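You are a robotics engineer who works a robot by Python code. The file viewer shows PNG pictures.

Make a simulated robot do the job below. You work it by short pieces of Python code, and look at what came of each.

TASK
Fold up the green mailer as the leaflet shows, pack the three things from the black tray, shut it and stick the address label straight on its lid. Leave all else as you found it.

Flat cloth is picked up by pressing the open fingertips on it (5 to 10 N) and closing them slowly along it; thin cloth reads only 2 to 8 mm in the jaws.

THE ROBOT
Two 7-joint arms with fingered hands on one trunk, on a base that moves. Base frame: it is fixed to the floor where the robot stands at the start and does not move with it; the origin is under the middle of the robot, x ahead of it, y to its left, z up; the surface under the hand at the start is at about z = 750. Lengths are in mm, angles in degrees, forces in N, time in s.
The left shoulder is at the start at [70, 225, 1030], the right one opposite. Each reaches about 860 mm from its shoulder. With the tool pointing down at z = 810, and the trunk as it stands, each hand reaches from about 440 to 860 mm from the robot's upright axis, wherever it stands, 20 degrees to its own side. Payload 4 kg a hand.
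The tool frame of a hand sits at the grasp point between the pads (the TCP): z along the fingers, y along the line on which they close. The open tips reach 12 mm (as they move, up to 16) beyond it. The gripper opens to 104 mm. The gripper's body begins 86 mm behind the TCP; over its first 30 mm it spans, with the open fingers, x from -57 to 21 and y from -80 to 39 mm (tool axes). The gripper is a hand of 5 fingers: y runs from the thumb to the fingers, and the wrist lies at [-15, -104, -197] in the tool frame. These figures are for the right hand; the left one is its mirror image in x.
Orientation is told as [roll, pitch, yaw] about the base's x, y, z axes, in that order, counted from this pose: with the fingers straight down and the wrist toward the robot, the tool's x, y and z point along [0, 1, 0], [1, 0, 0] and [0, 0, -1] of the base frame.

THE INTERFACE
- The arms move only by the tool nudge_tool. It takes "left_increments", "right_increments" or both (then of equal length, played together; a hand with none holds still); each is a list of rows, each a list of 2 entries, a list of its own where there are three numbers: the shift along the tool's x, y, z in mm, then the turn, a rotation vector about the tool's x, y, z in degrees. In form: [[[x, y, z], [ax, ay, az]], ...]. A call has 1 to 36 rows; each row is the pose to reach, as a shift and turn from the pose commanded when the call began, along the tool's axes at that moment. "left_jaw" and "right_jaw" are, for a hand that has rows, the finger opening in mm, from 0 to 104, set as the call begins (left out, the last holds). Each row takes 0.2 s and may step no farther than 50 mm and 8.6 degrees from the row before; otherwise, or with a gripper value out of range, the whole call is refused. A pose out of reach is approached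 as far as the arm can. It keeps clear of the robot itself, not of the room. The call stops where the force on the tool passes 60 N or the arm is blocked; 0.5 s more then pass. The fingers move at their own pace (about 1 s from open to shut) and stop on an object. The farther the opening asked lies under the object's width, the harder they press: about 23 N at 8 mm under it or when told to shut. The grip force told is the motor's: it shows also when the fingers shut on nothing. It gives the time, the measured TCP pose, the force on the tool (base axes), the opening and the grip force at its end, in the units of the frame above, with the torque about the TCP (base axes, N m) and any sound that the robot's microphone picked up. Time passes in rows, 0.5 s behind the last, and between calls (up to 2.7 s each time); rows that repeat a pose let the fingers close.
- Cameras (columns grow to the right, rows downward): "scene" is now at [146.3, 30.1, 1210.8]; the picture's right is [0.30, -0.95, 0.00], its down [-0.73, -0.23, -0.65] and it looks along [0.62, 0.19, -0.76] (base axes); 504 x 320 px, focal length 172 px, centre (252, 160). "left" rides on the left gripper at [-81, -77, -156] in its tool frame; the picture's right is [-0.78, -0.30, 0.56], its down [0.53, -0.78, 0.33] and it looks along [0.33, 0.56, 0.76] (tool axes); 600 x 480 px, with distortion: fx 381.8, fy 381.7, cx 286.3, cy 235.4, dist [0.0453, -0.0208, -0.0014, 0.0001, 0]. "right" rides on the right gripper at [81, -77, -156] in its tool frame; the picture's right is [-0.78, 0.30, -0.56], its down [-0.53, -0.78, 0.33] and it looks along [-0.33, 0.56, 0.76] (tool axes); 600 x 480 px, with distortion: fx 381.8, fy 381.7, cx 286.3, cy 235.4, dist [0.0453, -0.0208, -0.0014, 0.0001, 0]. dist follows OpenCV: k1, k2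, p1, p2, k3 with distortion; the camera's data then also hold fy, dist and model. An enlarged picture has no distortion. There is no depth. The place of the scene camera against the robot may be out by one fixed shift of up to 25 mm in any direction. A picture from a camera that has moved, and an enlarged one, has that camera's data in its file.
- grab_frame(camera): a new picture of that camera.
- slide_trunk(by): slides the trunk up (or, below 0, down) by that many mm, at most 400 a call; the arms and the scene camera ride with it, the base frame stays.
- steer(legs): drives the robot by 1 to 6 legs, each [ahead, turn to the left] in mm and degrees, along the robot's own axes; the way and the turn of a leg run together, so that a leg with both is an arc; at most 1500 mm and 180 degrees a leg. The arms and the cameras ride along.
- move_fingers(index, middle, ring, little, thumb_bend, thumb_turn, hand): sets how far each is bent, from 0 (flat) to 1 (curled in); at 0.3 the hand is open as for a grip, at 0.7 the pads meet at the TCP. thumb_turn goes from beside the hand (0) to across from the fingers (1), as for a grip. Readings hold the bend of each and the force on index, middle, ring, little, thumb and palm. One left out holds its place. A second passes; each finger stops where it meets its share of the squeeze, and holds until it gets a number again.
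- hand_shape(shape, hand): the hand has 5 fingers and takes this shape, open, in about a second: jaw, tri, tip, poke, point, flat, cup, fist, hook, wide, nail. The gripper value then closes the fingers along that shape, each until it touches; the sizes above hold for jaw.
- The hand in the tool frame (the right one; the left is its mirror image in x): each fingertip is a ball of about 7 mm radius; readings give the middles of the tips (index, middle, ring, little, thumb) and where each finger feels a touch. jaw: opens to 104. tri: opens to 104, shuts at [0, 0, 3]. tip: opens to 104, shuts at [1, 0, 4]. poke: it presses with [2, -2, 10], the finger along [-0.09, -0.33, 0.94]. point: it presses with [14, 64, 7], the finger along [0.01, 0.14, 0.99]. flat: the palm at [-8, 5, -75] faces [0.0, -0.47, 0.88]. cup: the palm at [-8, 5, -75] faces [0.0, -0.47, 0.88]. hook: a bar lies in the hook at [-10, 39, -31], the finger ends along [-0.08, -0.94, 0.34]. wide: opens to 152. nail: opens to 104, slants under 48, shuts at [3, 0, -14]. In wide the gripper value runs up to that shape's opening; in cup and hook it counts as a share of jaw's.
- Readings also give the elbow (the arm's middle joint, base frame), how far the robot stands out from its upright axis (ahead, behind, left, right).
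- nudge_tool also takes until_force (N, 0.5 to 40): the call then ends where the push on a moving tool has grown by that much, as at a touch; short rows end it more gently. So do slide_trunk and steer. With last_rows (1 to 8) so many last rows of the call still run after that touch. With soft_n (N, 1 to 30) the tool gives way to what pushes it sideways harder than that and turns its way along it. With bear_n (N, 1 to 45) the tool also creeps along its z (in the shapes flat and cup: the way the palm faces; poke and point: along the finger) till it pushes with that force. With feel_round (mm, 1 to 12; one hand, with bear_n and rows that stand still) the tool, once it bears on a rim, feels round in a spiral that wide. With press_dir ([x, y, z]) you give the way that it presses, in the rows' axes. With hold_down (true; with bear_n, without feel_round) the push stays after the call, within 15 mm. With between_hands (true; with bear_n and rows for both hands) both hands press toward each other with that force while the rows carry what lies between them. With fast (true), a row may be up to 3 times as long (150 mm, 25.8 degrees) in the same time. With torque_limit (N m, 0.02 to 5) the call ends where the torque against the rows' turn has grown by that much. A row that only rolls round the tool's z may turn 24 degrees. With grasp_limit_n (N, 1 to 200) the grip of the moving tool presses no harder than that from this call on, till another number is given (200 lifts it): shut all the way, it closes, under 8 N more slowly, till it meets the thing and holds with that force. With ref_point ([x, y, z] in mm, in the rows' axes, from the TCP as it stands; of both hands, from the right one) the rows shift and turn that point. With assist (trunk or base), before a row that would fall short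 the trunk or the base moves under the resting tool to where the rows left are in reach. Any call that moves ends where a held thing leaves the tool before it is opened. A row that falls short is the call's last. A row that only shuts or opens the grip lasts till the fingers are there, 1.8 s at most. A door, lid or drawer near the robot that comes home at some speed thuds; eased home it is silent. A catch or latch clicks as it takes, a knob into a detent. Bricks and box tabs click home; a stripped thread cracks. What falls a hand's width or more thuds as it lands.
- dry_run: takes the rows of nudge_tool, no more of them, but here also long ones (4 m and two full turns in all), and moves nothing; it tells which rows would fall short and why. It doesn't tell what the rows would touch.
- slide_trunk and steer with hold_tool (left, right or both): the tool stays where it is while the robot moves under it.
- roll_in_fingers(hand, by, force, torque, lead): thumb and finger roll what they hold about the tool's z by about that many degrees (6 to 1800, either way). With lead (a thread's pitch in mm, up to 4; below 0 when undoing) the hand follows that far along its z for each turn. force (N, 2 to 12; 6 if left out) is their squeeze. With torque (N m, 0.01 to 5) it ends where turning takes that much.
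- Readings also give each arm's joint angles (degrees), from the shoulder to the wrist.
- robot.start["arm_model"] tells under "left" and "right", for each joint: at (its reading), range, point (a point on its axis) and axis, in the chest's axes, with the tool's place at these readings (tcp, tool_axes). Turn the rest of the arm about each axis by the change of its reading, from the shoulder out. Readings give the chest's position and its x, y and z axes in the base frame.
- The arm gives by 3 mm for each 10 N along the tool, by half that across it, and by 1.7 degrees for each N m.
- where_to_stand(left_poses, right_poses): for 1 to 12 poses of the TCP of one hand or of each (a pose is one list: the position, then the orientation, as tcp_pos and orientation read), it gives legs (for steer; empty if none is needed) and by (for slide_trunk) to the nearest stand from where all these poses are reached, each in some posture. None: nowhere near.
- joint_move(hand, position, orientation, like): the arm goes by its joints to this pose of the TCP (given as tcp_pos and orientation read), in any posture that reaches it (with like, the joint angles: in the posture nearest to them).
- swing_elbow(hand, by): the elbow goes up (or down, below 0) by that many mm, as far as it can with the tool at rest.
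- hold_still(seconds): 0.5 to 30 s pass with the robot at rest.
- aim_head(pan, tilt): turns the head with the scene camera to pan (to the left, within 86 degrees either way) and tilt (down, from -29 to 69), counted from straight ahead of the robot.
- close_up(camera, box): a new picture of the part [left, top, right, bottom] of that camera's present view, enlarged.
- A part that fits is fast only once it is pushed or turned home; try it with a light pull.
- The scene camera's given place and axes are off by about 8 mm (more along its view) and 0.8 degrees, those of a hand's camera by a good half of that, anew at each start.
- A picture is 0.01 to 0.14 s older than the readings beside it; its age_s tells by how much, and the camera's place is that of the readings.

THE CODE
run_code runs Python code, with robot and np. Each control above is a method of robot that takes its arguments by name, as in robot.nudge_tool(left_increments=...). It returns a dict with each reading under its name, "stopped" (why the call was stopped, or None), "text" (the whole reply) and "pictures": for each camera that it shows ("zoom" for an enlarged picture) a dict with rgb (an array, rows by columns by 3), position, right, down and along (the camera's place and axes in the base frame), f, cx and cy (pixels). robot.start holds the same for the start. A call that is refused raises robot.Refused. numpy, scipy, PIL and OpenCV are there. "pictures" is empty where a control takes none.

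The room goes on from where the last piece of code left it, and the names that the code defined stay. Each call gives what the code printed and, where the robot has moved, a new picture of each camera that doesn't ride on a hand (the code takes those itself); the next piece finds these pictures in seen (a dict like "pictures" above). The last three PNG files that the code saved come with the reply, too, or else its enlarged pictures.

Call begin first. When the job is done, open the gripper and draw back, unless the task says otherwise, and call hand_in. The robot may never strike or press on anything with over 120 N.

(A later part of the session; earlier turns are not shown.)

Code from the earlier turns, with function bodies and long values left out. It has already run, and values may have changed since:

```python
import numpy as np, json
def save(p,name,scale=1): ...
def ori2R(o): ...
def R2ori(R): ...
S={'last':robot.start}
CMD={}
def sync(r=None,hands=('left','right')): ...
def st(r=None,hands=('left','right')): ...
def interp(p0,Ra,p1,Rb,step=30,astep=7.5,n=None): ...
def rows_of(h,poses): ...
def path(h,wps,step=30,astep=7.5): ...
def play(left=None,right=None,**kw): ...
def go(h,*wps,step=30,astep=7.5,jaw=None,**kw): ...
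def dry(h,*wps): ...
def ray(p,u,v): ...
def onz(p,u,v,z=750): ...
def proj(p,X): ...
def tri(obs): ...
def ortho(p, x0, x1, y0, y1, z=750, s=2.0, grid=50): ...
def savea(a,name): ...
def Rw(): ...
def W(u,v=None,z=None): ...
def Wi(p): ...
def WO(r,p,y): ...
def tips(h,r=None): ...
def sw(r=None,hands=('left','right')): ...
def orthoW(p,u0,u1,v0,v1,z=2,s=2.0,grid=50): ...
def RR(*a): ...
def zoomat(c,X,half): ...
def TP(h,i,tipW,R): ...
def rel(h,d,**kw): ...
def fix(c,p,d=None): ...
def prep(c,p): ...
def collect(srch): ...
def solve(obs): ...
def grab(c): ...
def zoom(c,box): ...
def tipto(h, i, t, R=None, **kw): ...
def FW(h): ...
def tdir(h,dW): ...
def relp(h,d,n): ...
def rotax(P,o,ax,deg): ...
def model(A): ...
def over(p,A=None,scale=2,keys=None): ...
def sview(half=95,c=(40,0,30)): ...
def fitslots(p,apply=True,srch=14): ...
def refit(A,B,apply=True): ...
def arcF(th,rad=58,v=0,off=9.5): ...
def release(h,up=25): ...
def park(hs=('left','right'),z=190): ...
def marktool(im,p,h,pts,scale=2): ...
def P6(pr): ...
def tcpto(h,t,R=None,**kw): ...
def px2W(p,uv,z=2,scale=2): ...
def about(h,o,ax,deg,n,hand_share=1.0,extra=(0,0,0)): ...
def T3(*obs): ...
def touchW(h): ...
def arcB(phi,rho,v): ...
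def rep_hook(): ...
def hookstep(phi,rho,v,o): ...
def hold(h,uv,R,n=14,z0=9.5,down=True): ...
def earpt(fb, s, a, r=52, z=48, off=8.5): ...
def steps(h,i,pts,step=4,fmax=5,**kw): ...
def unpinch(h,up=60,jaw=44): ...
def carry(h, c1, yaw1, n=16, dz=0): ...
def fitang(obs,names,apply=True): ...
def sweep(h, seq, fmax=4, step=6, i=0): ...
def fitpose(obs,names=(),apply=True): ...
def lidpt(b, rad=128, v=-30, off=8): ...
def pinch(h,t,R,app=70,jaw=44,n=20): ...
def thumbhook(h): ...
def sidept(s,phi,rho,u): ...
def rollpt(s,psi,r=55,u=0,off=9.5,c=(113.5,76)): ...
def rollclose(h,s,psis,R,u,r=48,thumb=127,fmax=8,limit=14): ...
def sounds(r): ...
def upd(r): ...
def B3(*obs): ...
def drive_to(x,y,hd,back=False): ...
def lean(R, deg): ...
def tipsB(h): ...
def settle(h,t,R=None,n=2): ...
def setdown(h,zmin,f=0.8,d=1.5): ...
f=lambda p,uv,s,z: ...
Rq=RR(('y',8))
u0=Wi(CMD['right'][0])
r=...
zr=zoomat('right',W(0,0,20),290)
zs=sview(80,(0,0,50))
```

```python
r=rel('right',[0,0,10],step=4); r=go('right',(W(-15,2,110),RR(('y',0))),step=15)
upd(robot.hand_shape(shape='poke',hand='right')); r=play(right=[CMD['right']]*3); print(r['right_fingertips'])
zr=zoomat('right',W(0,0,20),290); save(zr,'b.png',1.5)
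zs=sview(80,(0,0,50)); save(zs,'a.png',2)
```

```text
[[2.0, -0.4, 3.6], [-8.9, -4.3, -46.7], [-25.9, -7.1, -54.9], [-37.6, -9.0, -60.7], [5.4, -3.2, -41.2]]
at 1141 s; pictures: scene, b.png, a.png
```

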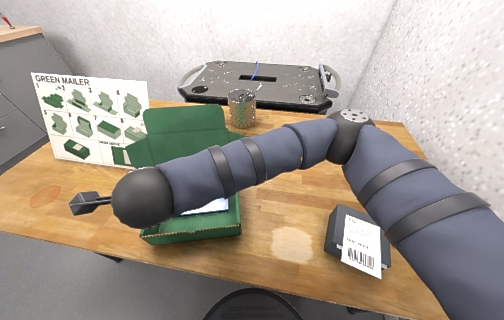

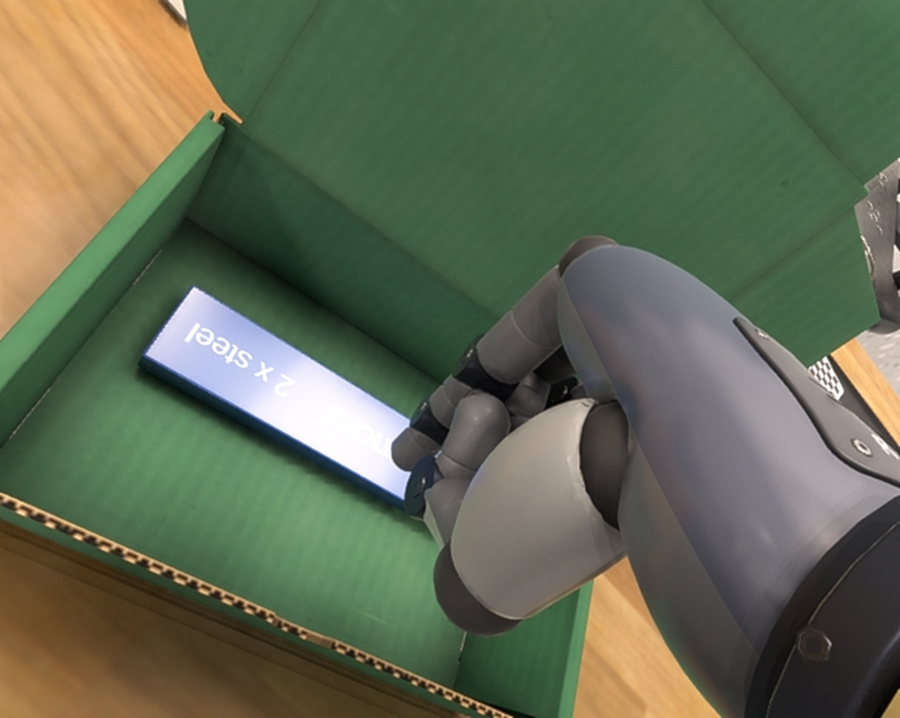

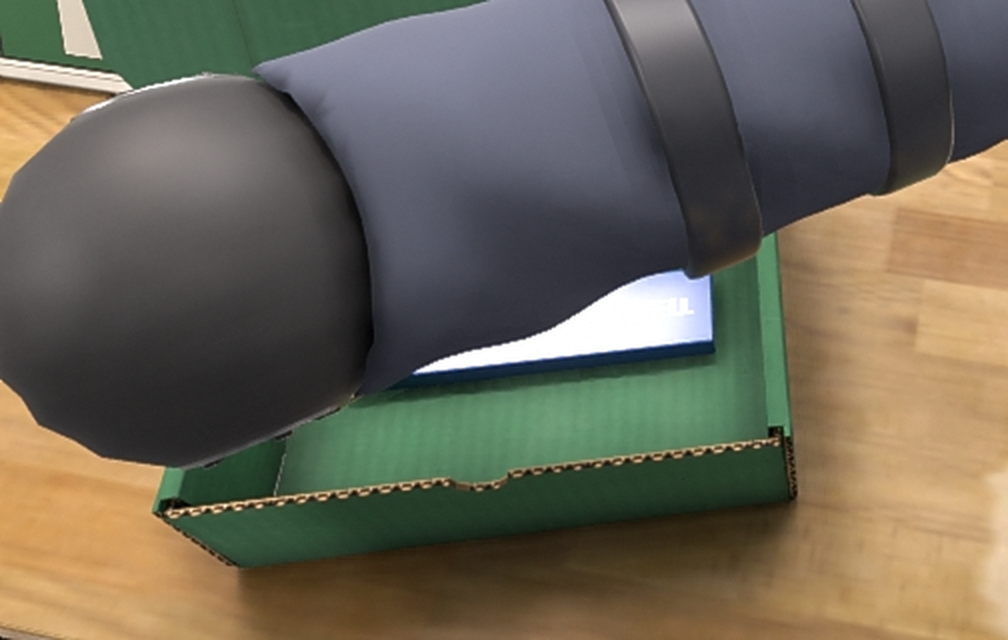

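```python
print([f(zr,uv,1.5,20) for uv in ((194,287),(142,355),(404,503))], f(zs,(714,341),2,20))
Rq=RR(('y',0))
r=go('right',TP('right',0,[-24,3,75],Rq),step=10); r=rel('right',np.array([-24,3,75])-tips('right')[0])
r=rel('right',[0,0,-60],step=4,until_force=3); print(tips('right')[0],r['right_finger forces'],FW('right'))
if not r['stopped']:
    ok=sweep('right',[([u,3,14.5],RR(('y',a))) for u,a in ((-16,-4),(-8,-8),(0,-12),(8,-15),(15,-17),(20,-18))],fmax=3.5,step=3)
zr=zoomat('right',W(0,0,20),290); save(zr,'b.png',1.5)
zs=sview(80,(0,0,50)); save(zs,'a.png',2)
```

```text
[array([34.3, 89.7, 20. ]), array([-3.4, 90.5, 20. ]), array([ -3.6, -40.9,  20. ])] [ -3.  -87.3  20. ]
[-24.2   3.8  14.4] [0.1, 0.2, 0.0, 0.0, 0.0, 0.0] [-0.1  0.   0.3]
[-16.3   3.6  14.2] [ 0.1 -0.6 -0.4] [0.1, 0.1, 0.0, 0.0, 0.7, 0.0]
[-8.4  2.6 14.7] [-0.3 -0.5  0.3] [0.1, 0.1, 0.0, 0.0, 0.1, 0.0]
[-1.1  2.5 13.9] [-1.2 -0.5  1.1] [0.4, 0.1, 0.0, 0.0, 0.1, 0.1]
[ 6.8  2.9 14.1] [-0.6  1.2 -0.1] [0.5, 0.1, 0.0, 0.0, 0.0, 0.0]
[16.4  2.5 13.1] [-0.4  1.  -0.7] [0.5, 0.0, 0.0, 0.0, 0.0, 0.0]
[19.4  3.3 14.2] [-1.1  0.  -0.2] [0.4, 0.1, 0.0, 0.0, 0.1, 0.0]
at 1159 s; pictures: scene, b.png, a.png
```

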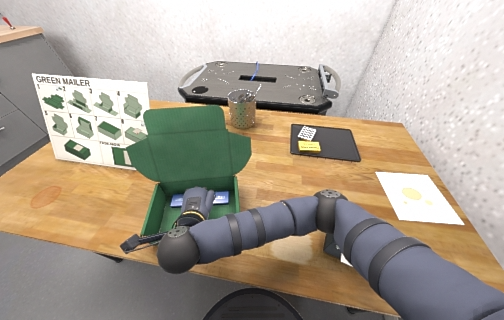

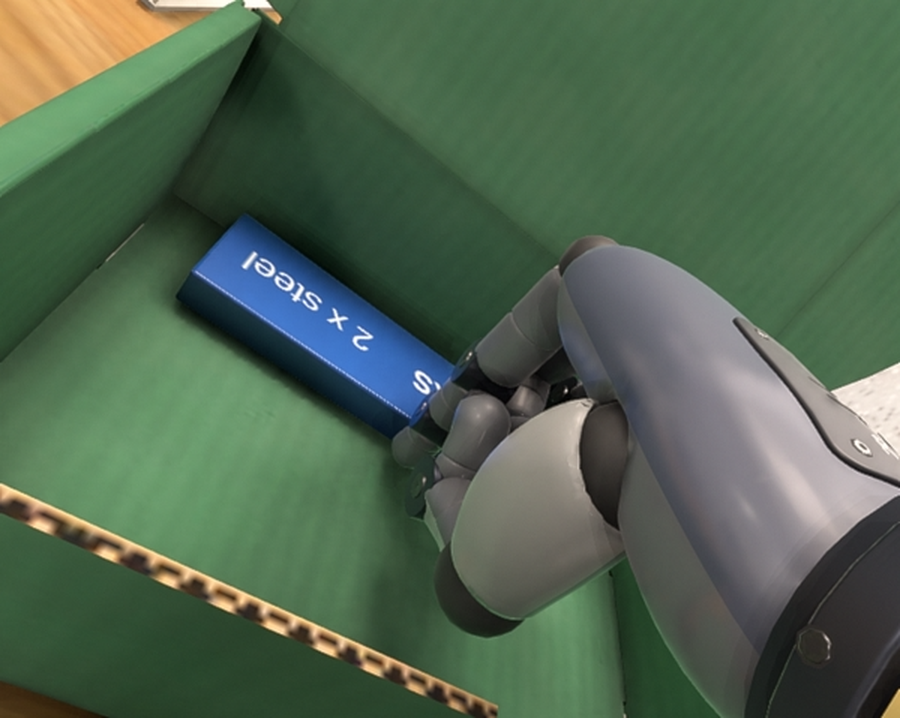

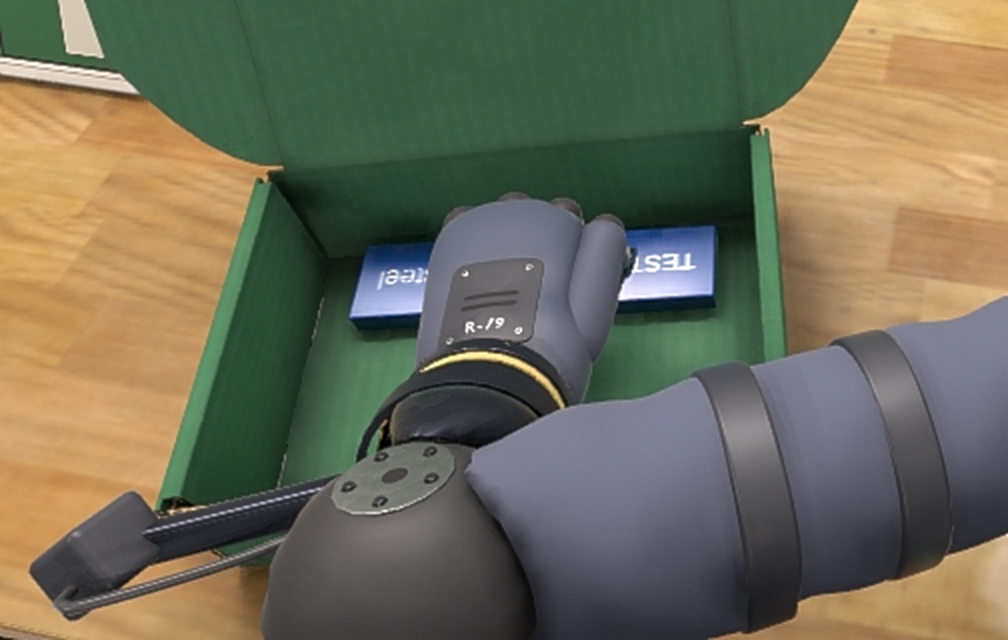

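```python
r=rel('right',[-6,0,8],step=4); r=go('right',(W(0,0,130),RR(('y',0))),step=15)
r=go('right',(W(-15,-120,160),RR(('z',10))),([780,40,910],ori2R([0,0,55])))
upd(robot.hand_shape(shape='tri',hand='right'))
Ry=lean(ori2R([0,0,85.8]),-4); Py=np.array([905.6,-26.8,769.5])
r=dry('right',(Py+[0,0,50],Ry),(Py,Ry))
r=go('right',(Py+[0,0,50],Ry),jaw=98); r=play(right=[CMD['right']]*3)
print(r['right_tcp_pos'],r['right_orientation'],r['right_elbow']); print(tipsB('right'))
z=zoomat('right',Py,250); save(z,'b.png',1.5)
zs=zoomat('scene',np.array([930,-50,790]),45); save(zs,'a.png',2)
```

```text
every row is in reach
right fingertips at the last pose, as now bent (base frame): [[901.0, 31.0, 763.0], [918.0, 30.0, 763.0], [925.0, -36.0, 823.0], [935.0, -39.0, 830.0], [900.0, -87.0, 765.0]]
[905.0, -28.4, 815.5] [-3.7, 0.0, 85.8] [591.1, -176.0, 1009.6]
[[901.7  27.7 810.8]
 [917.8  26.8 812.4]
 [926.7 -37.1 872. ]
 [936.8 -39.6 879.4]
 [901.  -85.2 813.2]]
at 1175 s; pictures: scene, b.png, a.png
```

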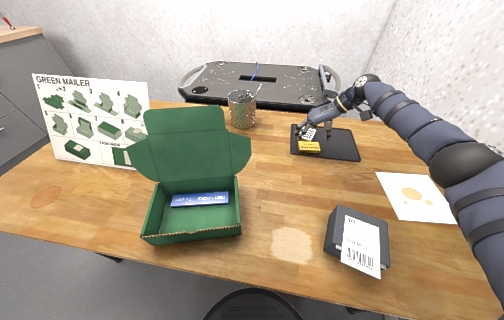

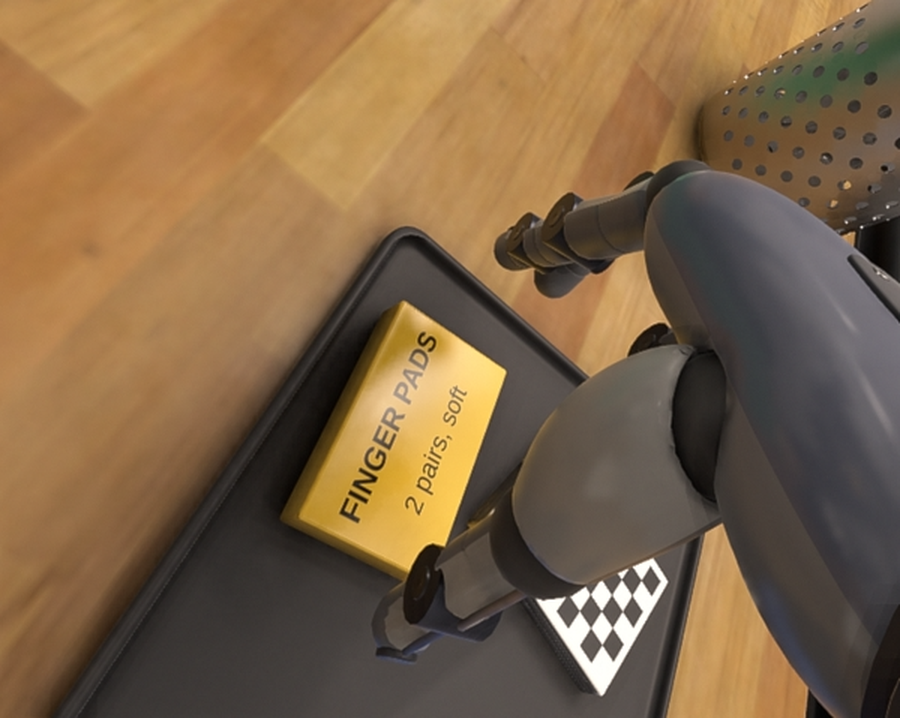

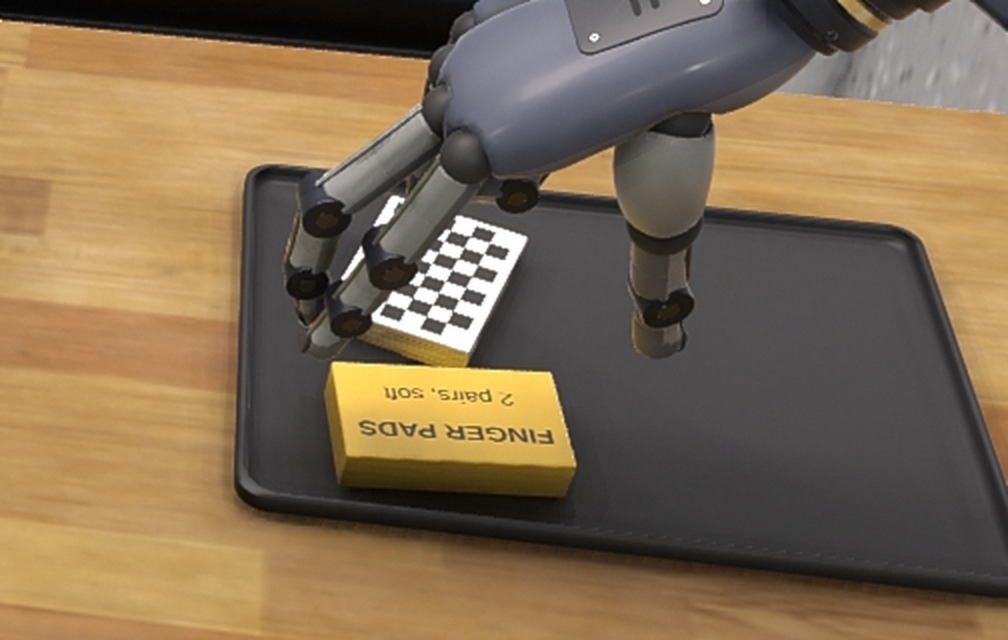

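```python
def pick(P,R,jaw_mid,jaw_end,lim=12):
    h='right'
    r=go(h,(P+[0,0,14],R),step=10)
    e=P+[0,0,14]-np.array(r['right_tcp_pos']); off=e.copy()
    r=go(h,(P+off,R),step=2.5,until_force=3)
    print(r['right_tcp_pos'],r['right_finger forces'],r['right_force'])
    if r['stopped']: r=go(h,(CMD[h][0]+[0,0,1.0],R))
    if r['right_tcp_pos'][2]>P[2]+4: print('too high'); return False
    r=play(right=[CMD[h]]*3,right_jaw=jaw_mid)
    r=play(right=[CMD[h]]*6,right_jaw=jaw_end,grasp_limit_n=lim)
    print(r['right_tcp_pos'],r['right_gripper_width'],r['right_grasp_force'],r['right_finger forces'],r['right_force']); S['zg']=r['right_tcp_pos'][2]
    r=go(h,(CMD[h][0]+[0,0,15],None),step=3); r=play(right=[CMD[h]]*3)
    print(r['right_tcp_pos'],r['right_gripper_width'],r['right_finger forces'],r['right_mean force'],r['right_ft_torque']); return True
Py=np.array([904,-27.5,769.5])
pick(Py,Ry,88,62)
z=zoomat('right',Py,250); save(z,'b.png',1.5)
zs=zoomat('scene',np.array([930,-50,790]),45); save(zs,'a.png',2)
```

```text
[904.8, -27.5, 770.2] [0.0, 0.0, 0.1, 0.0, 0.0, 0.1] [0.2, 0.1, -0.2]
[905.0, -27.2, 770.1] 76.5 11.7 [5.7, 4.8, 0.0, 0.0, 10.3, 0.1] [0.3, 1.1, 0.1]
[905.1, -28.1, 785.5] 76.5 [5.6, 4.8, 0.1, 0.0, 10.4, 0.0] [-0.06, 0.55, -0.2] [-0.02, 0.01, 0.01]
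at 1189 s; pictures: scene, b.png, a.png
```

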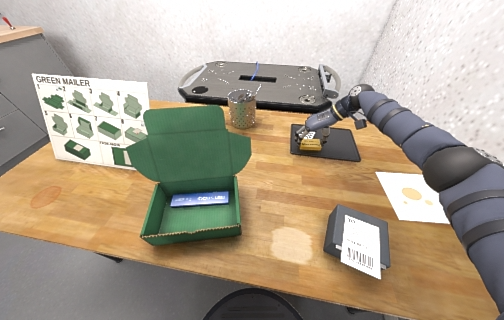

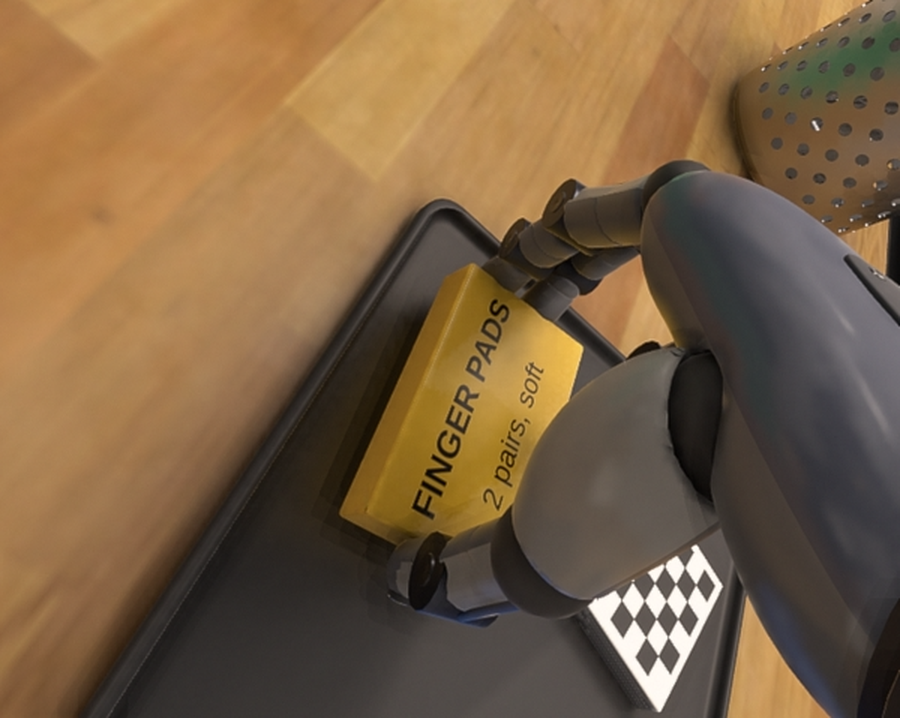

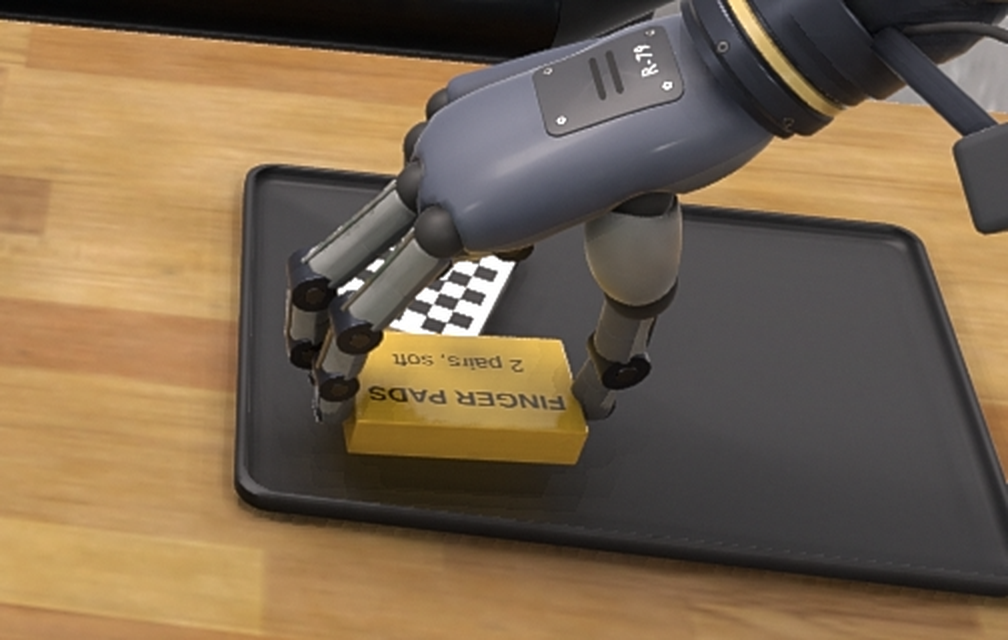

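```python
Rp=lean(WO(0,0,90),-4)
r=dry('right',([880,-27,880],Ry),(W(-20,-130,150),Rp),(W(-2,2,120),Rp),(W(-2,2,18),Rp))
if 'every row' in r['text']:
    r=go('right',([900,-27,870],Ry),([720,60,900],Ry),(W(-20,-150,150),Rp),(W(-4,2,120),Rp),step=25)
    settle('right',[-2,2,95])
    r=rel('right',[0,0,-50],step=5,until_force=3); print(Wi(r['right_tcp_pos']),r['right_finger forces'],FW('right'),r['right_elbow'])
zr=zoomat('right',W(0,0,20),290); save(zr,'b.png',1.5)
zs=sview(80,(0,0,50)); save(zs,'a.png',2)
```

```text
every row is in reach
right fingertips at the last pose, as now bent (base frame): [[609.0, 402.0, 761.0], [627.0, 404.0, 762.0], [643.0, 357.0, 832.0], [655.0, 356.0, 838.0], [626.0, 314.0, 762.0]]
[-1.2  1.4 43.4] [5.7, 5.3, 0.1, 0.0, 11.0, 0.0] [ 0.4  0.2 -0.4] [620.6, -51.1, 978.7]
at 1205 s; pictures: scene, b.png, a.png
```

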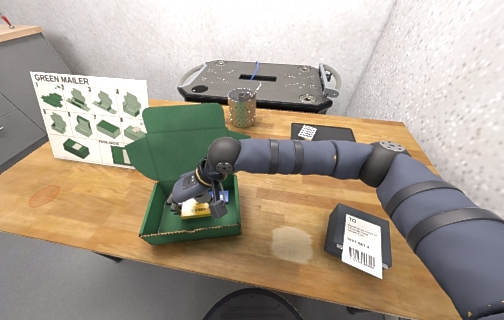

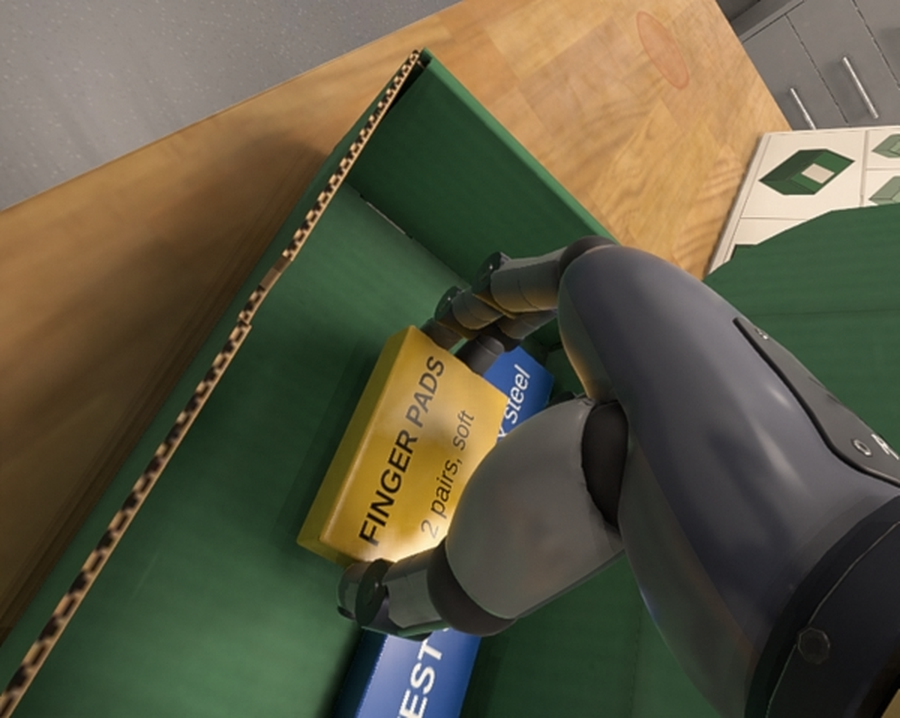

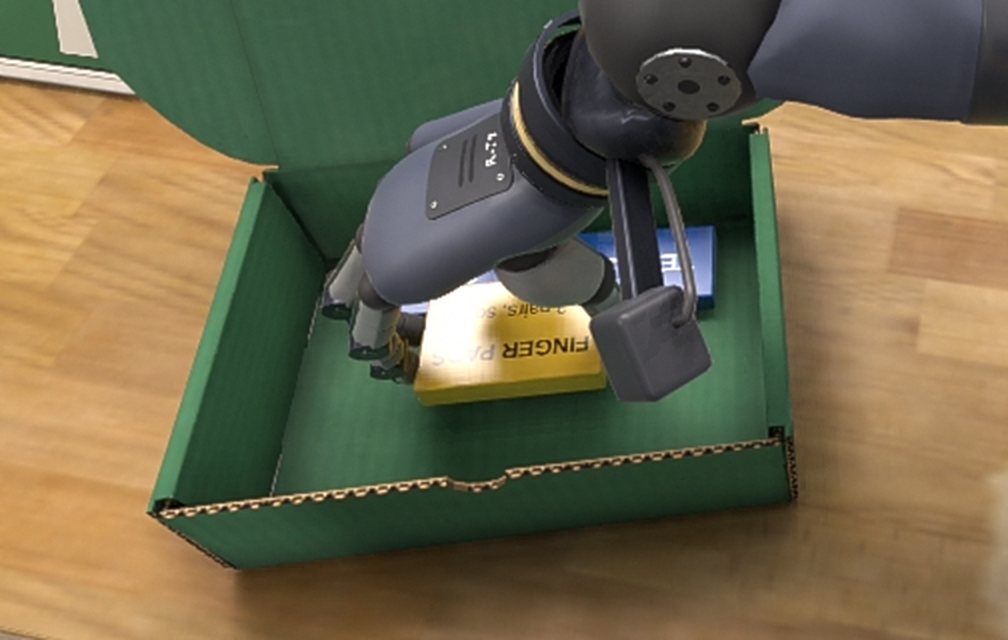

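```python
X,e=B3((zr,(414,326),1.5),(zs,(416,389),2)); print('yellow FL top',Wi(X),e)
print('yellow back top',f(zr,(508,395),1.5,Wi(X)[2]),'blue front',f(zr,(355,665),1.5,20),f(zs,(714,293),2,20))
r=rel('right',[-1.5,0,-20],step=3,until_force=3); print(Wi(r['right_tcp_pos']),r['right_finger forces'],FW('right'))
setdown('right',14)
if Wi(S['last']['right_tcp_pos'])[2]<24:
    r=play(right=[CMD['right']]*4,right_jaw=92); print(r['right_finger forces'],r['right_mean force'])
    sync(hands=('right',)); r=rel('right',[0,0,40],step=6); r=rel('right',[-10,0,70],step=15)
zr=zoomat('right',W(0,0,20),200); save(zr,'b.png',1.5)
zs=sview(80,(0,0,50)); save(zs,'a.png',2)
```

```text
yellow FL top [-25.6  35.   50.1] [0.2, 0.2]
yellow back top [19.3 35.7 50.1] blue front [ 13.9 -59.5  20. ] [ 21.9 -87.9  20. ]
[-2.8  2.8 25.9] [5.6, 4.9, 0.0, 0.0, 10.2, 0.1] [-1.1  1.2  2.3]
[-3.1  2.5 25.5] [-0.28, 0.48, 3.57] [5.4, 5.1, 0.1, 0.0, 10.0, 0.0]
at 1213 s; pictures: scene, b.png, a.png
```

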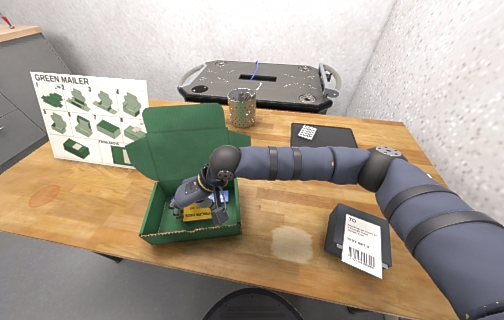

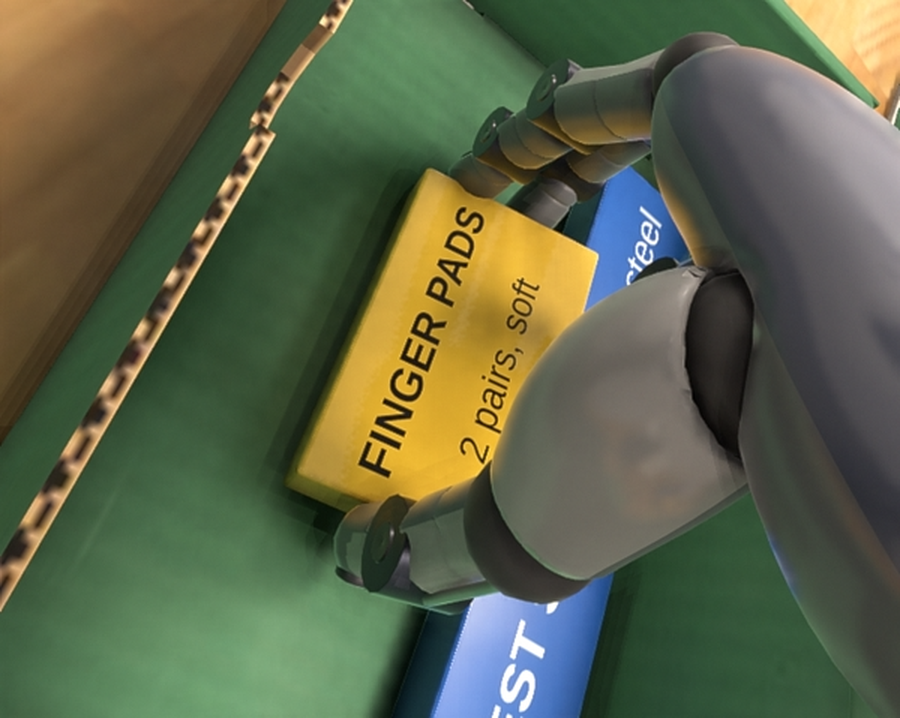

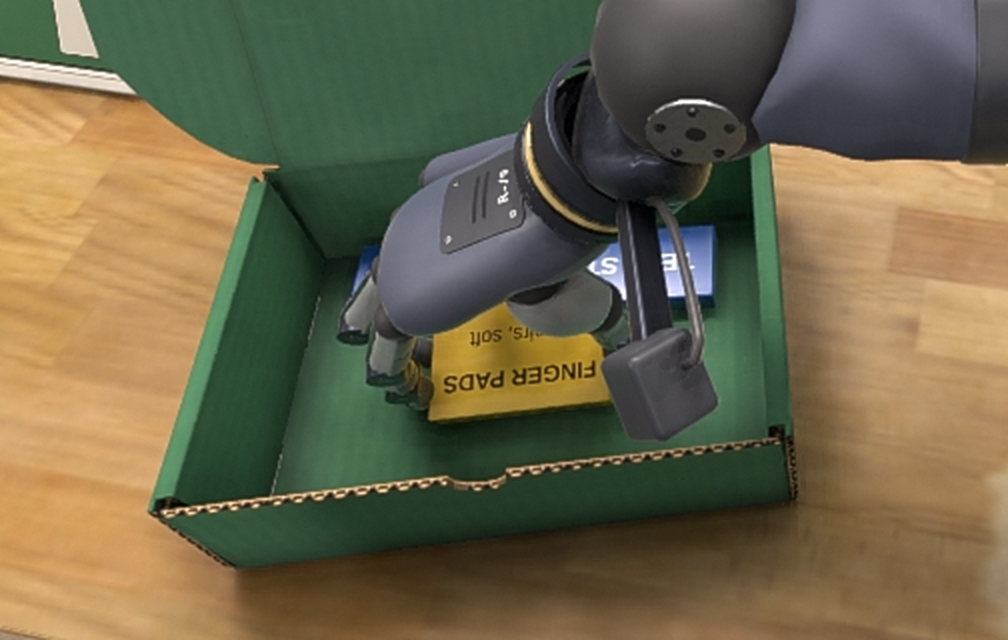

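```python
r=rel('right',[0,0,4]); r=rel('right',[-8,0,0],step=3); print(Wi(r['right_tcp_pos']),FW('right'))
setdown('right',15,f=2.0)
zr=zoomat('right',W(0,0,20),200); save(zr,'b.png',1.5)
zs=sview(80,(0,0,50)); save(zs,'a.png',2)
```

```text
[-12.4   2.9  25.9] [-0.1 -0.2  0.3]
[-11.9   2.8  25.5] [0.53, -0.2, -0.49] [5.5, 4.8, 0.0, 0.0, 10.2, 0.0]
[-10.4   1.3  23. ] [0.19, -0.14, -0.28] [5.4, 4.8, 0.1, 0.0, 10.3, 0.0]
[-11.1   2.9  22.7] [0.62, -0.45, 1.49] [5.3, 4.9, 0.0, 0.1, 10.3, 0.0]
[-11.    1.5  20.8] [1.46, -0.04, 3.04] [5.3, 4.8, 0.0, 0.0, 10.5, 0.0]
at 1224 s; pictures: scene, b.png, a.png
```

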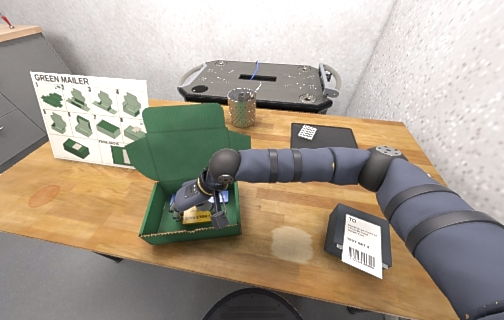

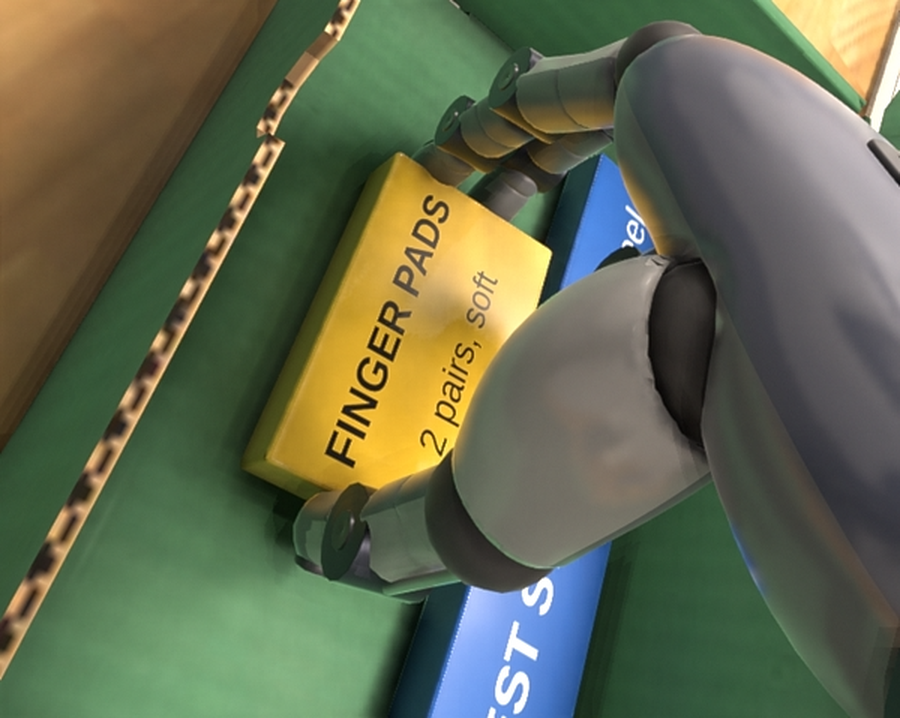

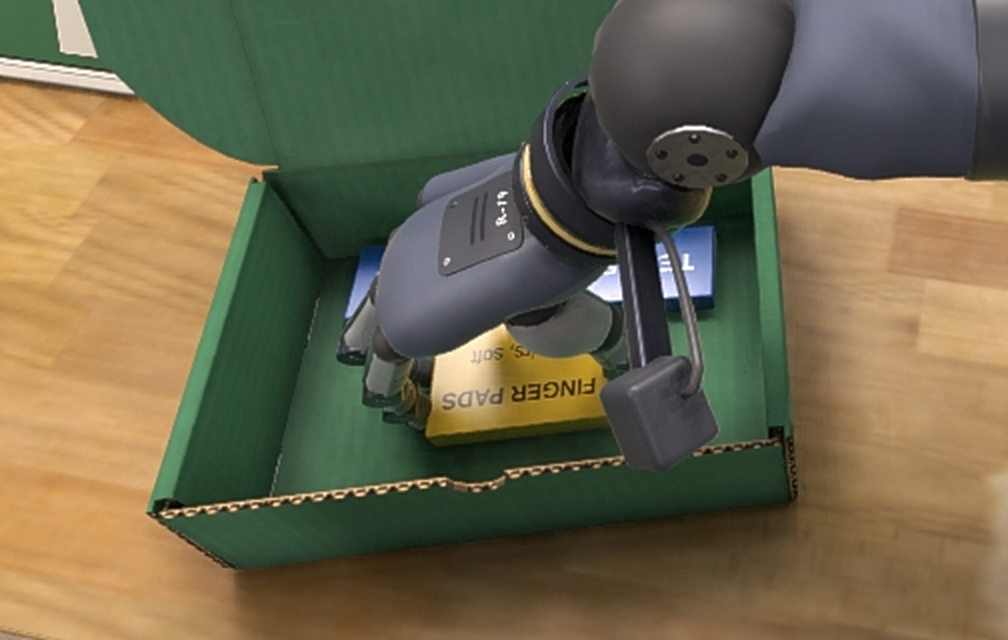

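```python
r=rel('right',[0,0,0.7]); r=play(right=[CMD['right']]*4,right_jaw=92); print(r['right_finger forces'],r['right_mean force'])
sync(hands=('right',)); r=rel('right',[0,0,40],step=6); r=rel('right',[-5,0,75],step=15)
Rc=lean(ori2R([0,0,60]),-18); Pc=np.array([989.5,-38,768.])
r=dry('right',(W(-20,-150,150),Rp),([800,30,900],Rc),(Pc+[0,0,45],Rc),(Pc,Rc))
Rc2=ori2R([0,0,-30])
r=dry('right',(W(-20,-150,150),Rp),([800,30,900],Rc),(Pc+[0,0,45],Rc2),(Pc,Rc2))
r=go('right',(W(-20,-150,150),Rp),([780,30,900],ori2R([0,0,40])))
zs=sview(80,(0,0,50)); save(zs,'a.png',2)
```

```text
[0.1, 0.0, 0.1, 0.0, 0.0, 0.0] [0.27, 0.26, 0.3]
every row is in reach
right fingertips at the last pose, as now bent (base frame): [[1009.0, 10.0, 762.0], [1024.0, 2.0, 768.0], [991.0, -49.0, 829.0], [998.0, -54.0, 839.0], [963.0, -87.0, 766.0]]
every row is in reach
right fingertips at the last pose, as now bent (base frame): [[1039.0, -58.0, 765.0], [1030.0, -74.0, 765.0], [970.0, -57.0, 824.0], [964.0, -66.0, 831.0], [942.0, -12.0, 766.0]]
at 1237 s; pictures: scene, a.png
```

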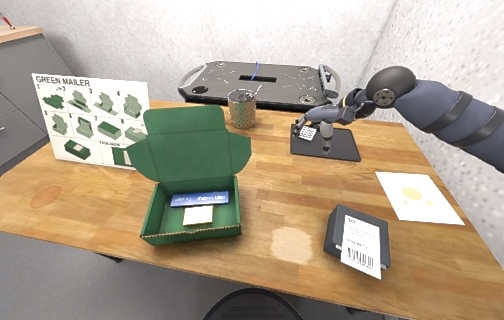

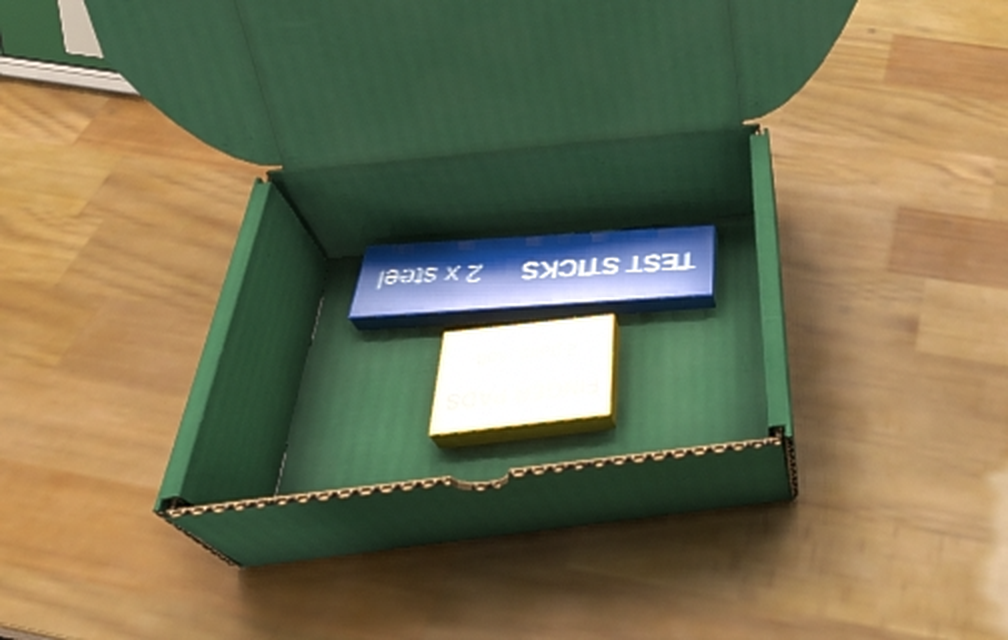

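```python
YL=[f(zs,uv,2,23) for uv in ((444,330),(614,315),(612,414),(431,434))]; print(YL)
print([f(zs,uv,2,20) for uv in ((368,245),(716,227),(714,293),(350,316))])
Rc=ori2R([0,0,-30]); Pc=np.array([989.5,-38,769.])
r=go('right',([900,-10,880],ori2R([0,0,0])),(Pc+[0,0,45],Rc),jaw=96); r=play(right=[CMD['right']]*2)
print(r['right_tcp_pos'],r['right_orientation'],r['right_elbow']); print(tipsB('right'))
z=zoomat('right',Pc,200); save(z,'b.png',1.5)
zs2=zoomat('scene',np.array([960,-50,790]),45); save(zs2,'a.png',2)
```

```text
[array([15.5, 38. , 23. ]), array([ 13.9, -40.5,  23. ]), array([-34.2, -41.3,  23. ]), array([-34. ,  36.8,  23. ])]
[array([68.3, 83.1, 20. ]), array([ 58.4, -89.4,  20. ]), array([ 21.5, -87.4,  20. ]), array([29.7, 84.4, 20. ])]
[987.9, -39.8, 815.0] [-0.4, 0.1, -30.1] [613.9, -136.5, 1016.5]
[[1040.5  -59.6  811. ]
 [1031.5  -74.9  810.1]
 [ 969.   -57.7  870.4]
 [ 963.6  -67.   877.3]
 [ 939.6  -11.2  811.7]]
at 1246 s; pictures: scene, b.png, a.png
```

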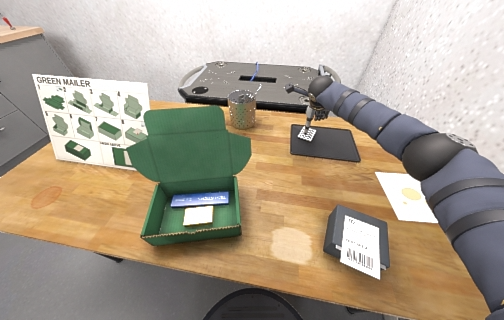

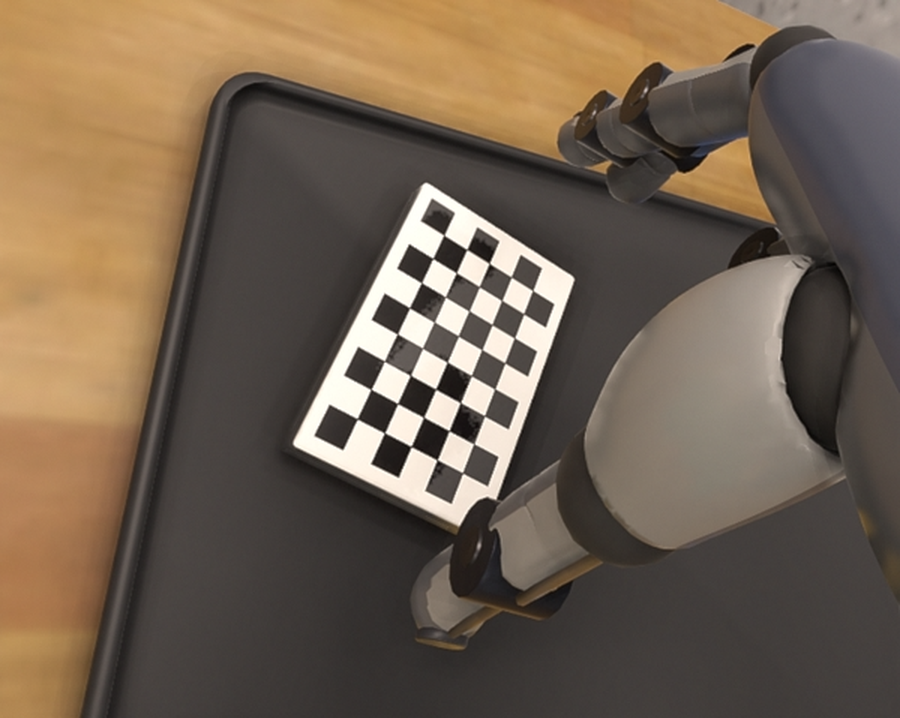

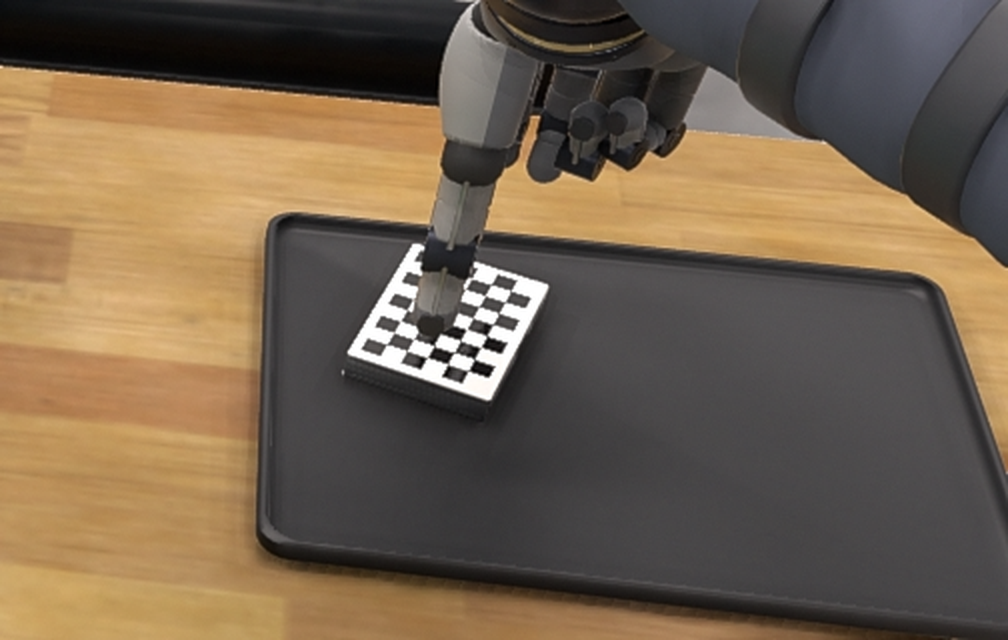

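```python
g=lambda p,uv,s,z: np.round(onz(p,(uv[0]+.5)/s-.5,(uv[1]+.5)/s-.5,z),1)
for a,b in (((425,183),(415,243)),((575,277),(549,282)),((293,444),(347,352)),((243,73),(283,213))):
    print(B3((z,a,1.5),(zs2,b,2)))
print('rim inner',g(z,(440,133),1.5,762),g(z,(560,172),1.5,762),g(z,(700,214),1.5,762))
print('rim foot',g(z,(440,145),1.5,755),g(z,(560,183),1.5,755))
```

```text
(array([1040.5,  -35.9,  767.4]), [0.1, 0.1])
(array([1013.4,  -83.2,  768.6]), [0.2, 0.2])
(array([972.6,   3.5, 767.1]), [0.4, 0.4])
(array([1070.6,   11.9,  760.4]), [0.1, 0.1])
rim inner [1059.1  -44.7  762. ] [1050.3  -87.2  762. ] [1039.3 -146.9  762. ]
rim foot [1058.2  -48.   755. ] [1049.2  -91.6  755. ]
at 1246 s; pictures: none, as the robot has not moved
```

```python
Pc=np.array([991,-39.5,767.5])
r=play(right=[CMD['right']]*3,right_jaw=91)
pick(Pc,Rc,85,60)
z=zoomat('right',Pc,200); save(z,'b.png',1.5)
zs2=zoomat('scene',np.array([960,-50,790]),45); save(zs2,'a.png',2)
```

```text
[989.5, -38.8, 766.7] [0.0, 0.1, 0.1, 0.0, 0.1, 0.1] [0.4, -0.1, 0.2]
[989.5, -38.6, 767.1] 78.8 11.8 [4.5, 5.0, 0.0, 0.0, 9.8, 0.0] [-0.5, 1.1, -0.1]
[991.2, -38.6, 780.4] 78.7 [4.5, 5.2, 0.0, 0.1, 9.7, 0.0] [0.17, 0.01, -1.13] [-0.01, 0.0, -0.01]
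at 1262 s; pictures: scene, b.png, a.png
```

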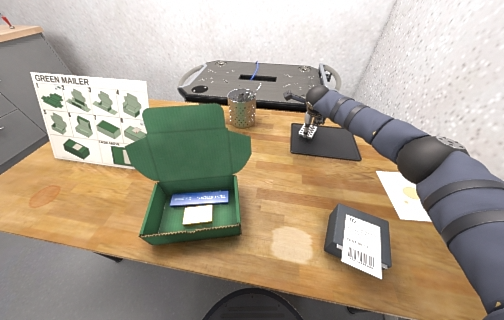

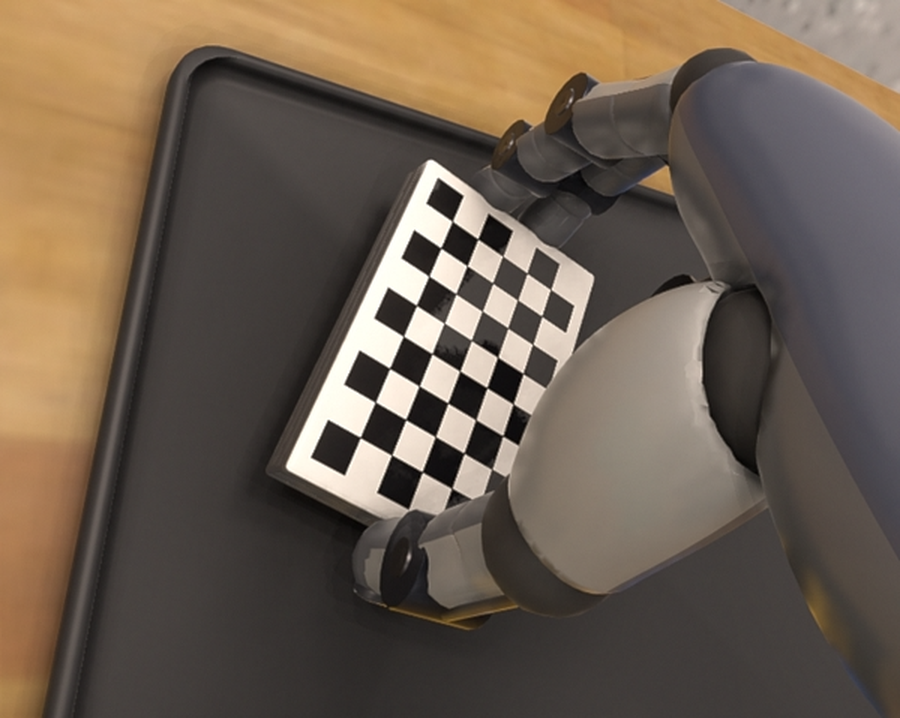

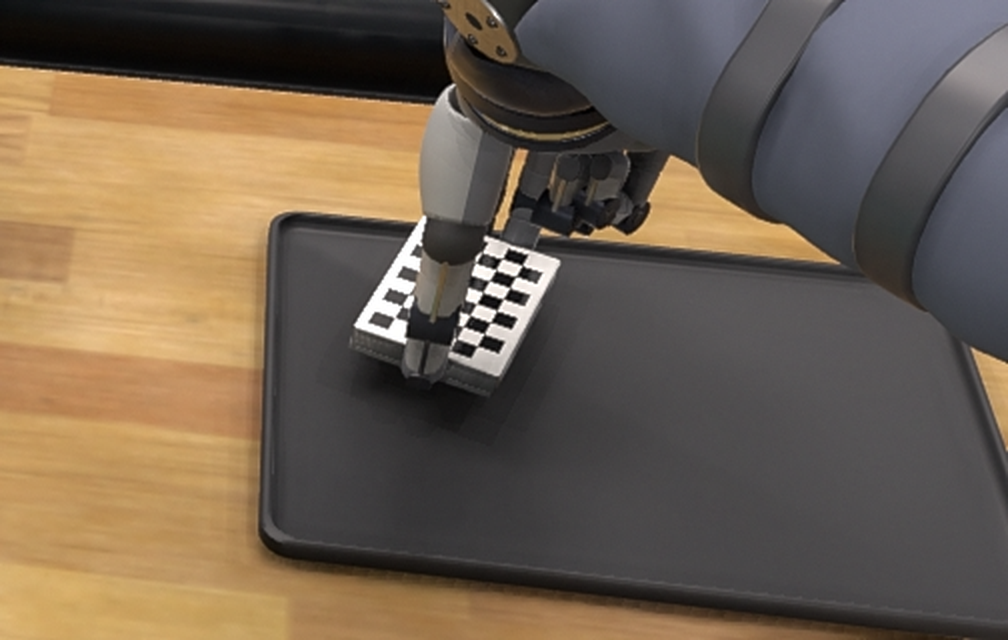

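```python
Rp=WO(0,0,90)
r=go('right',([985,-38,860],Rc),([800,30,900],ori2R([0,0,35])),(W(-20,-150,150),Rp),(W(-8,-1,120),Rp),step=22,astep=6)
settle('right',[-7,-1,95])
r=rel('right',[0,0,-42],step=5,until_force=3); print(Wi(r['right_tcp_pos']),r['right_finger forces'],FW('right'),r['right_elbow'])
zr=zoomat('right',W(0,0,30),220); save(zr,'b.png',1.5)
zs=sview(80,(0,0,50)); save(zs,'a.png',2)
```

```text
[-5.2 -0.4 54.4] [4.6, 5.1, 0.1, 0.0, 9.7, 0.0] [ 0.3  0.8 -2.3] [622.9, -53.8, 974.3]
at 1279 s; pictures: scene, b.png, a.png
```

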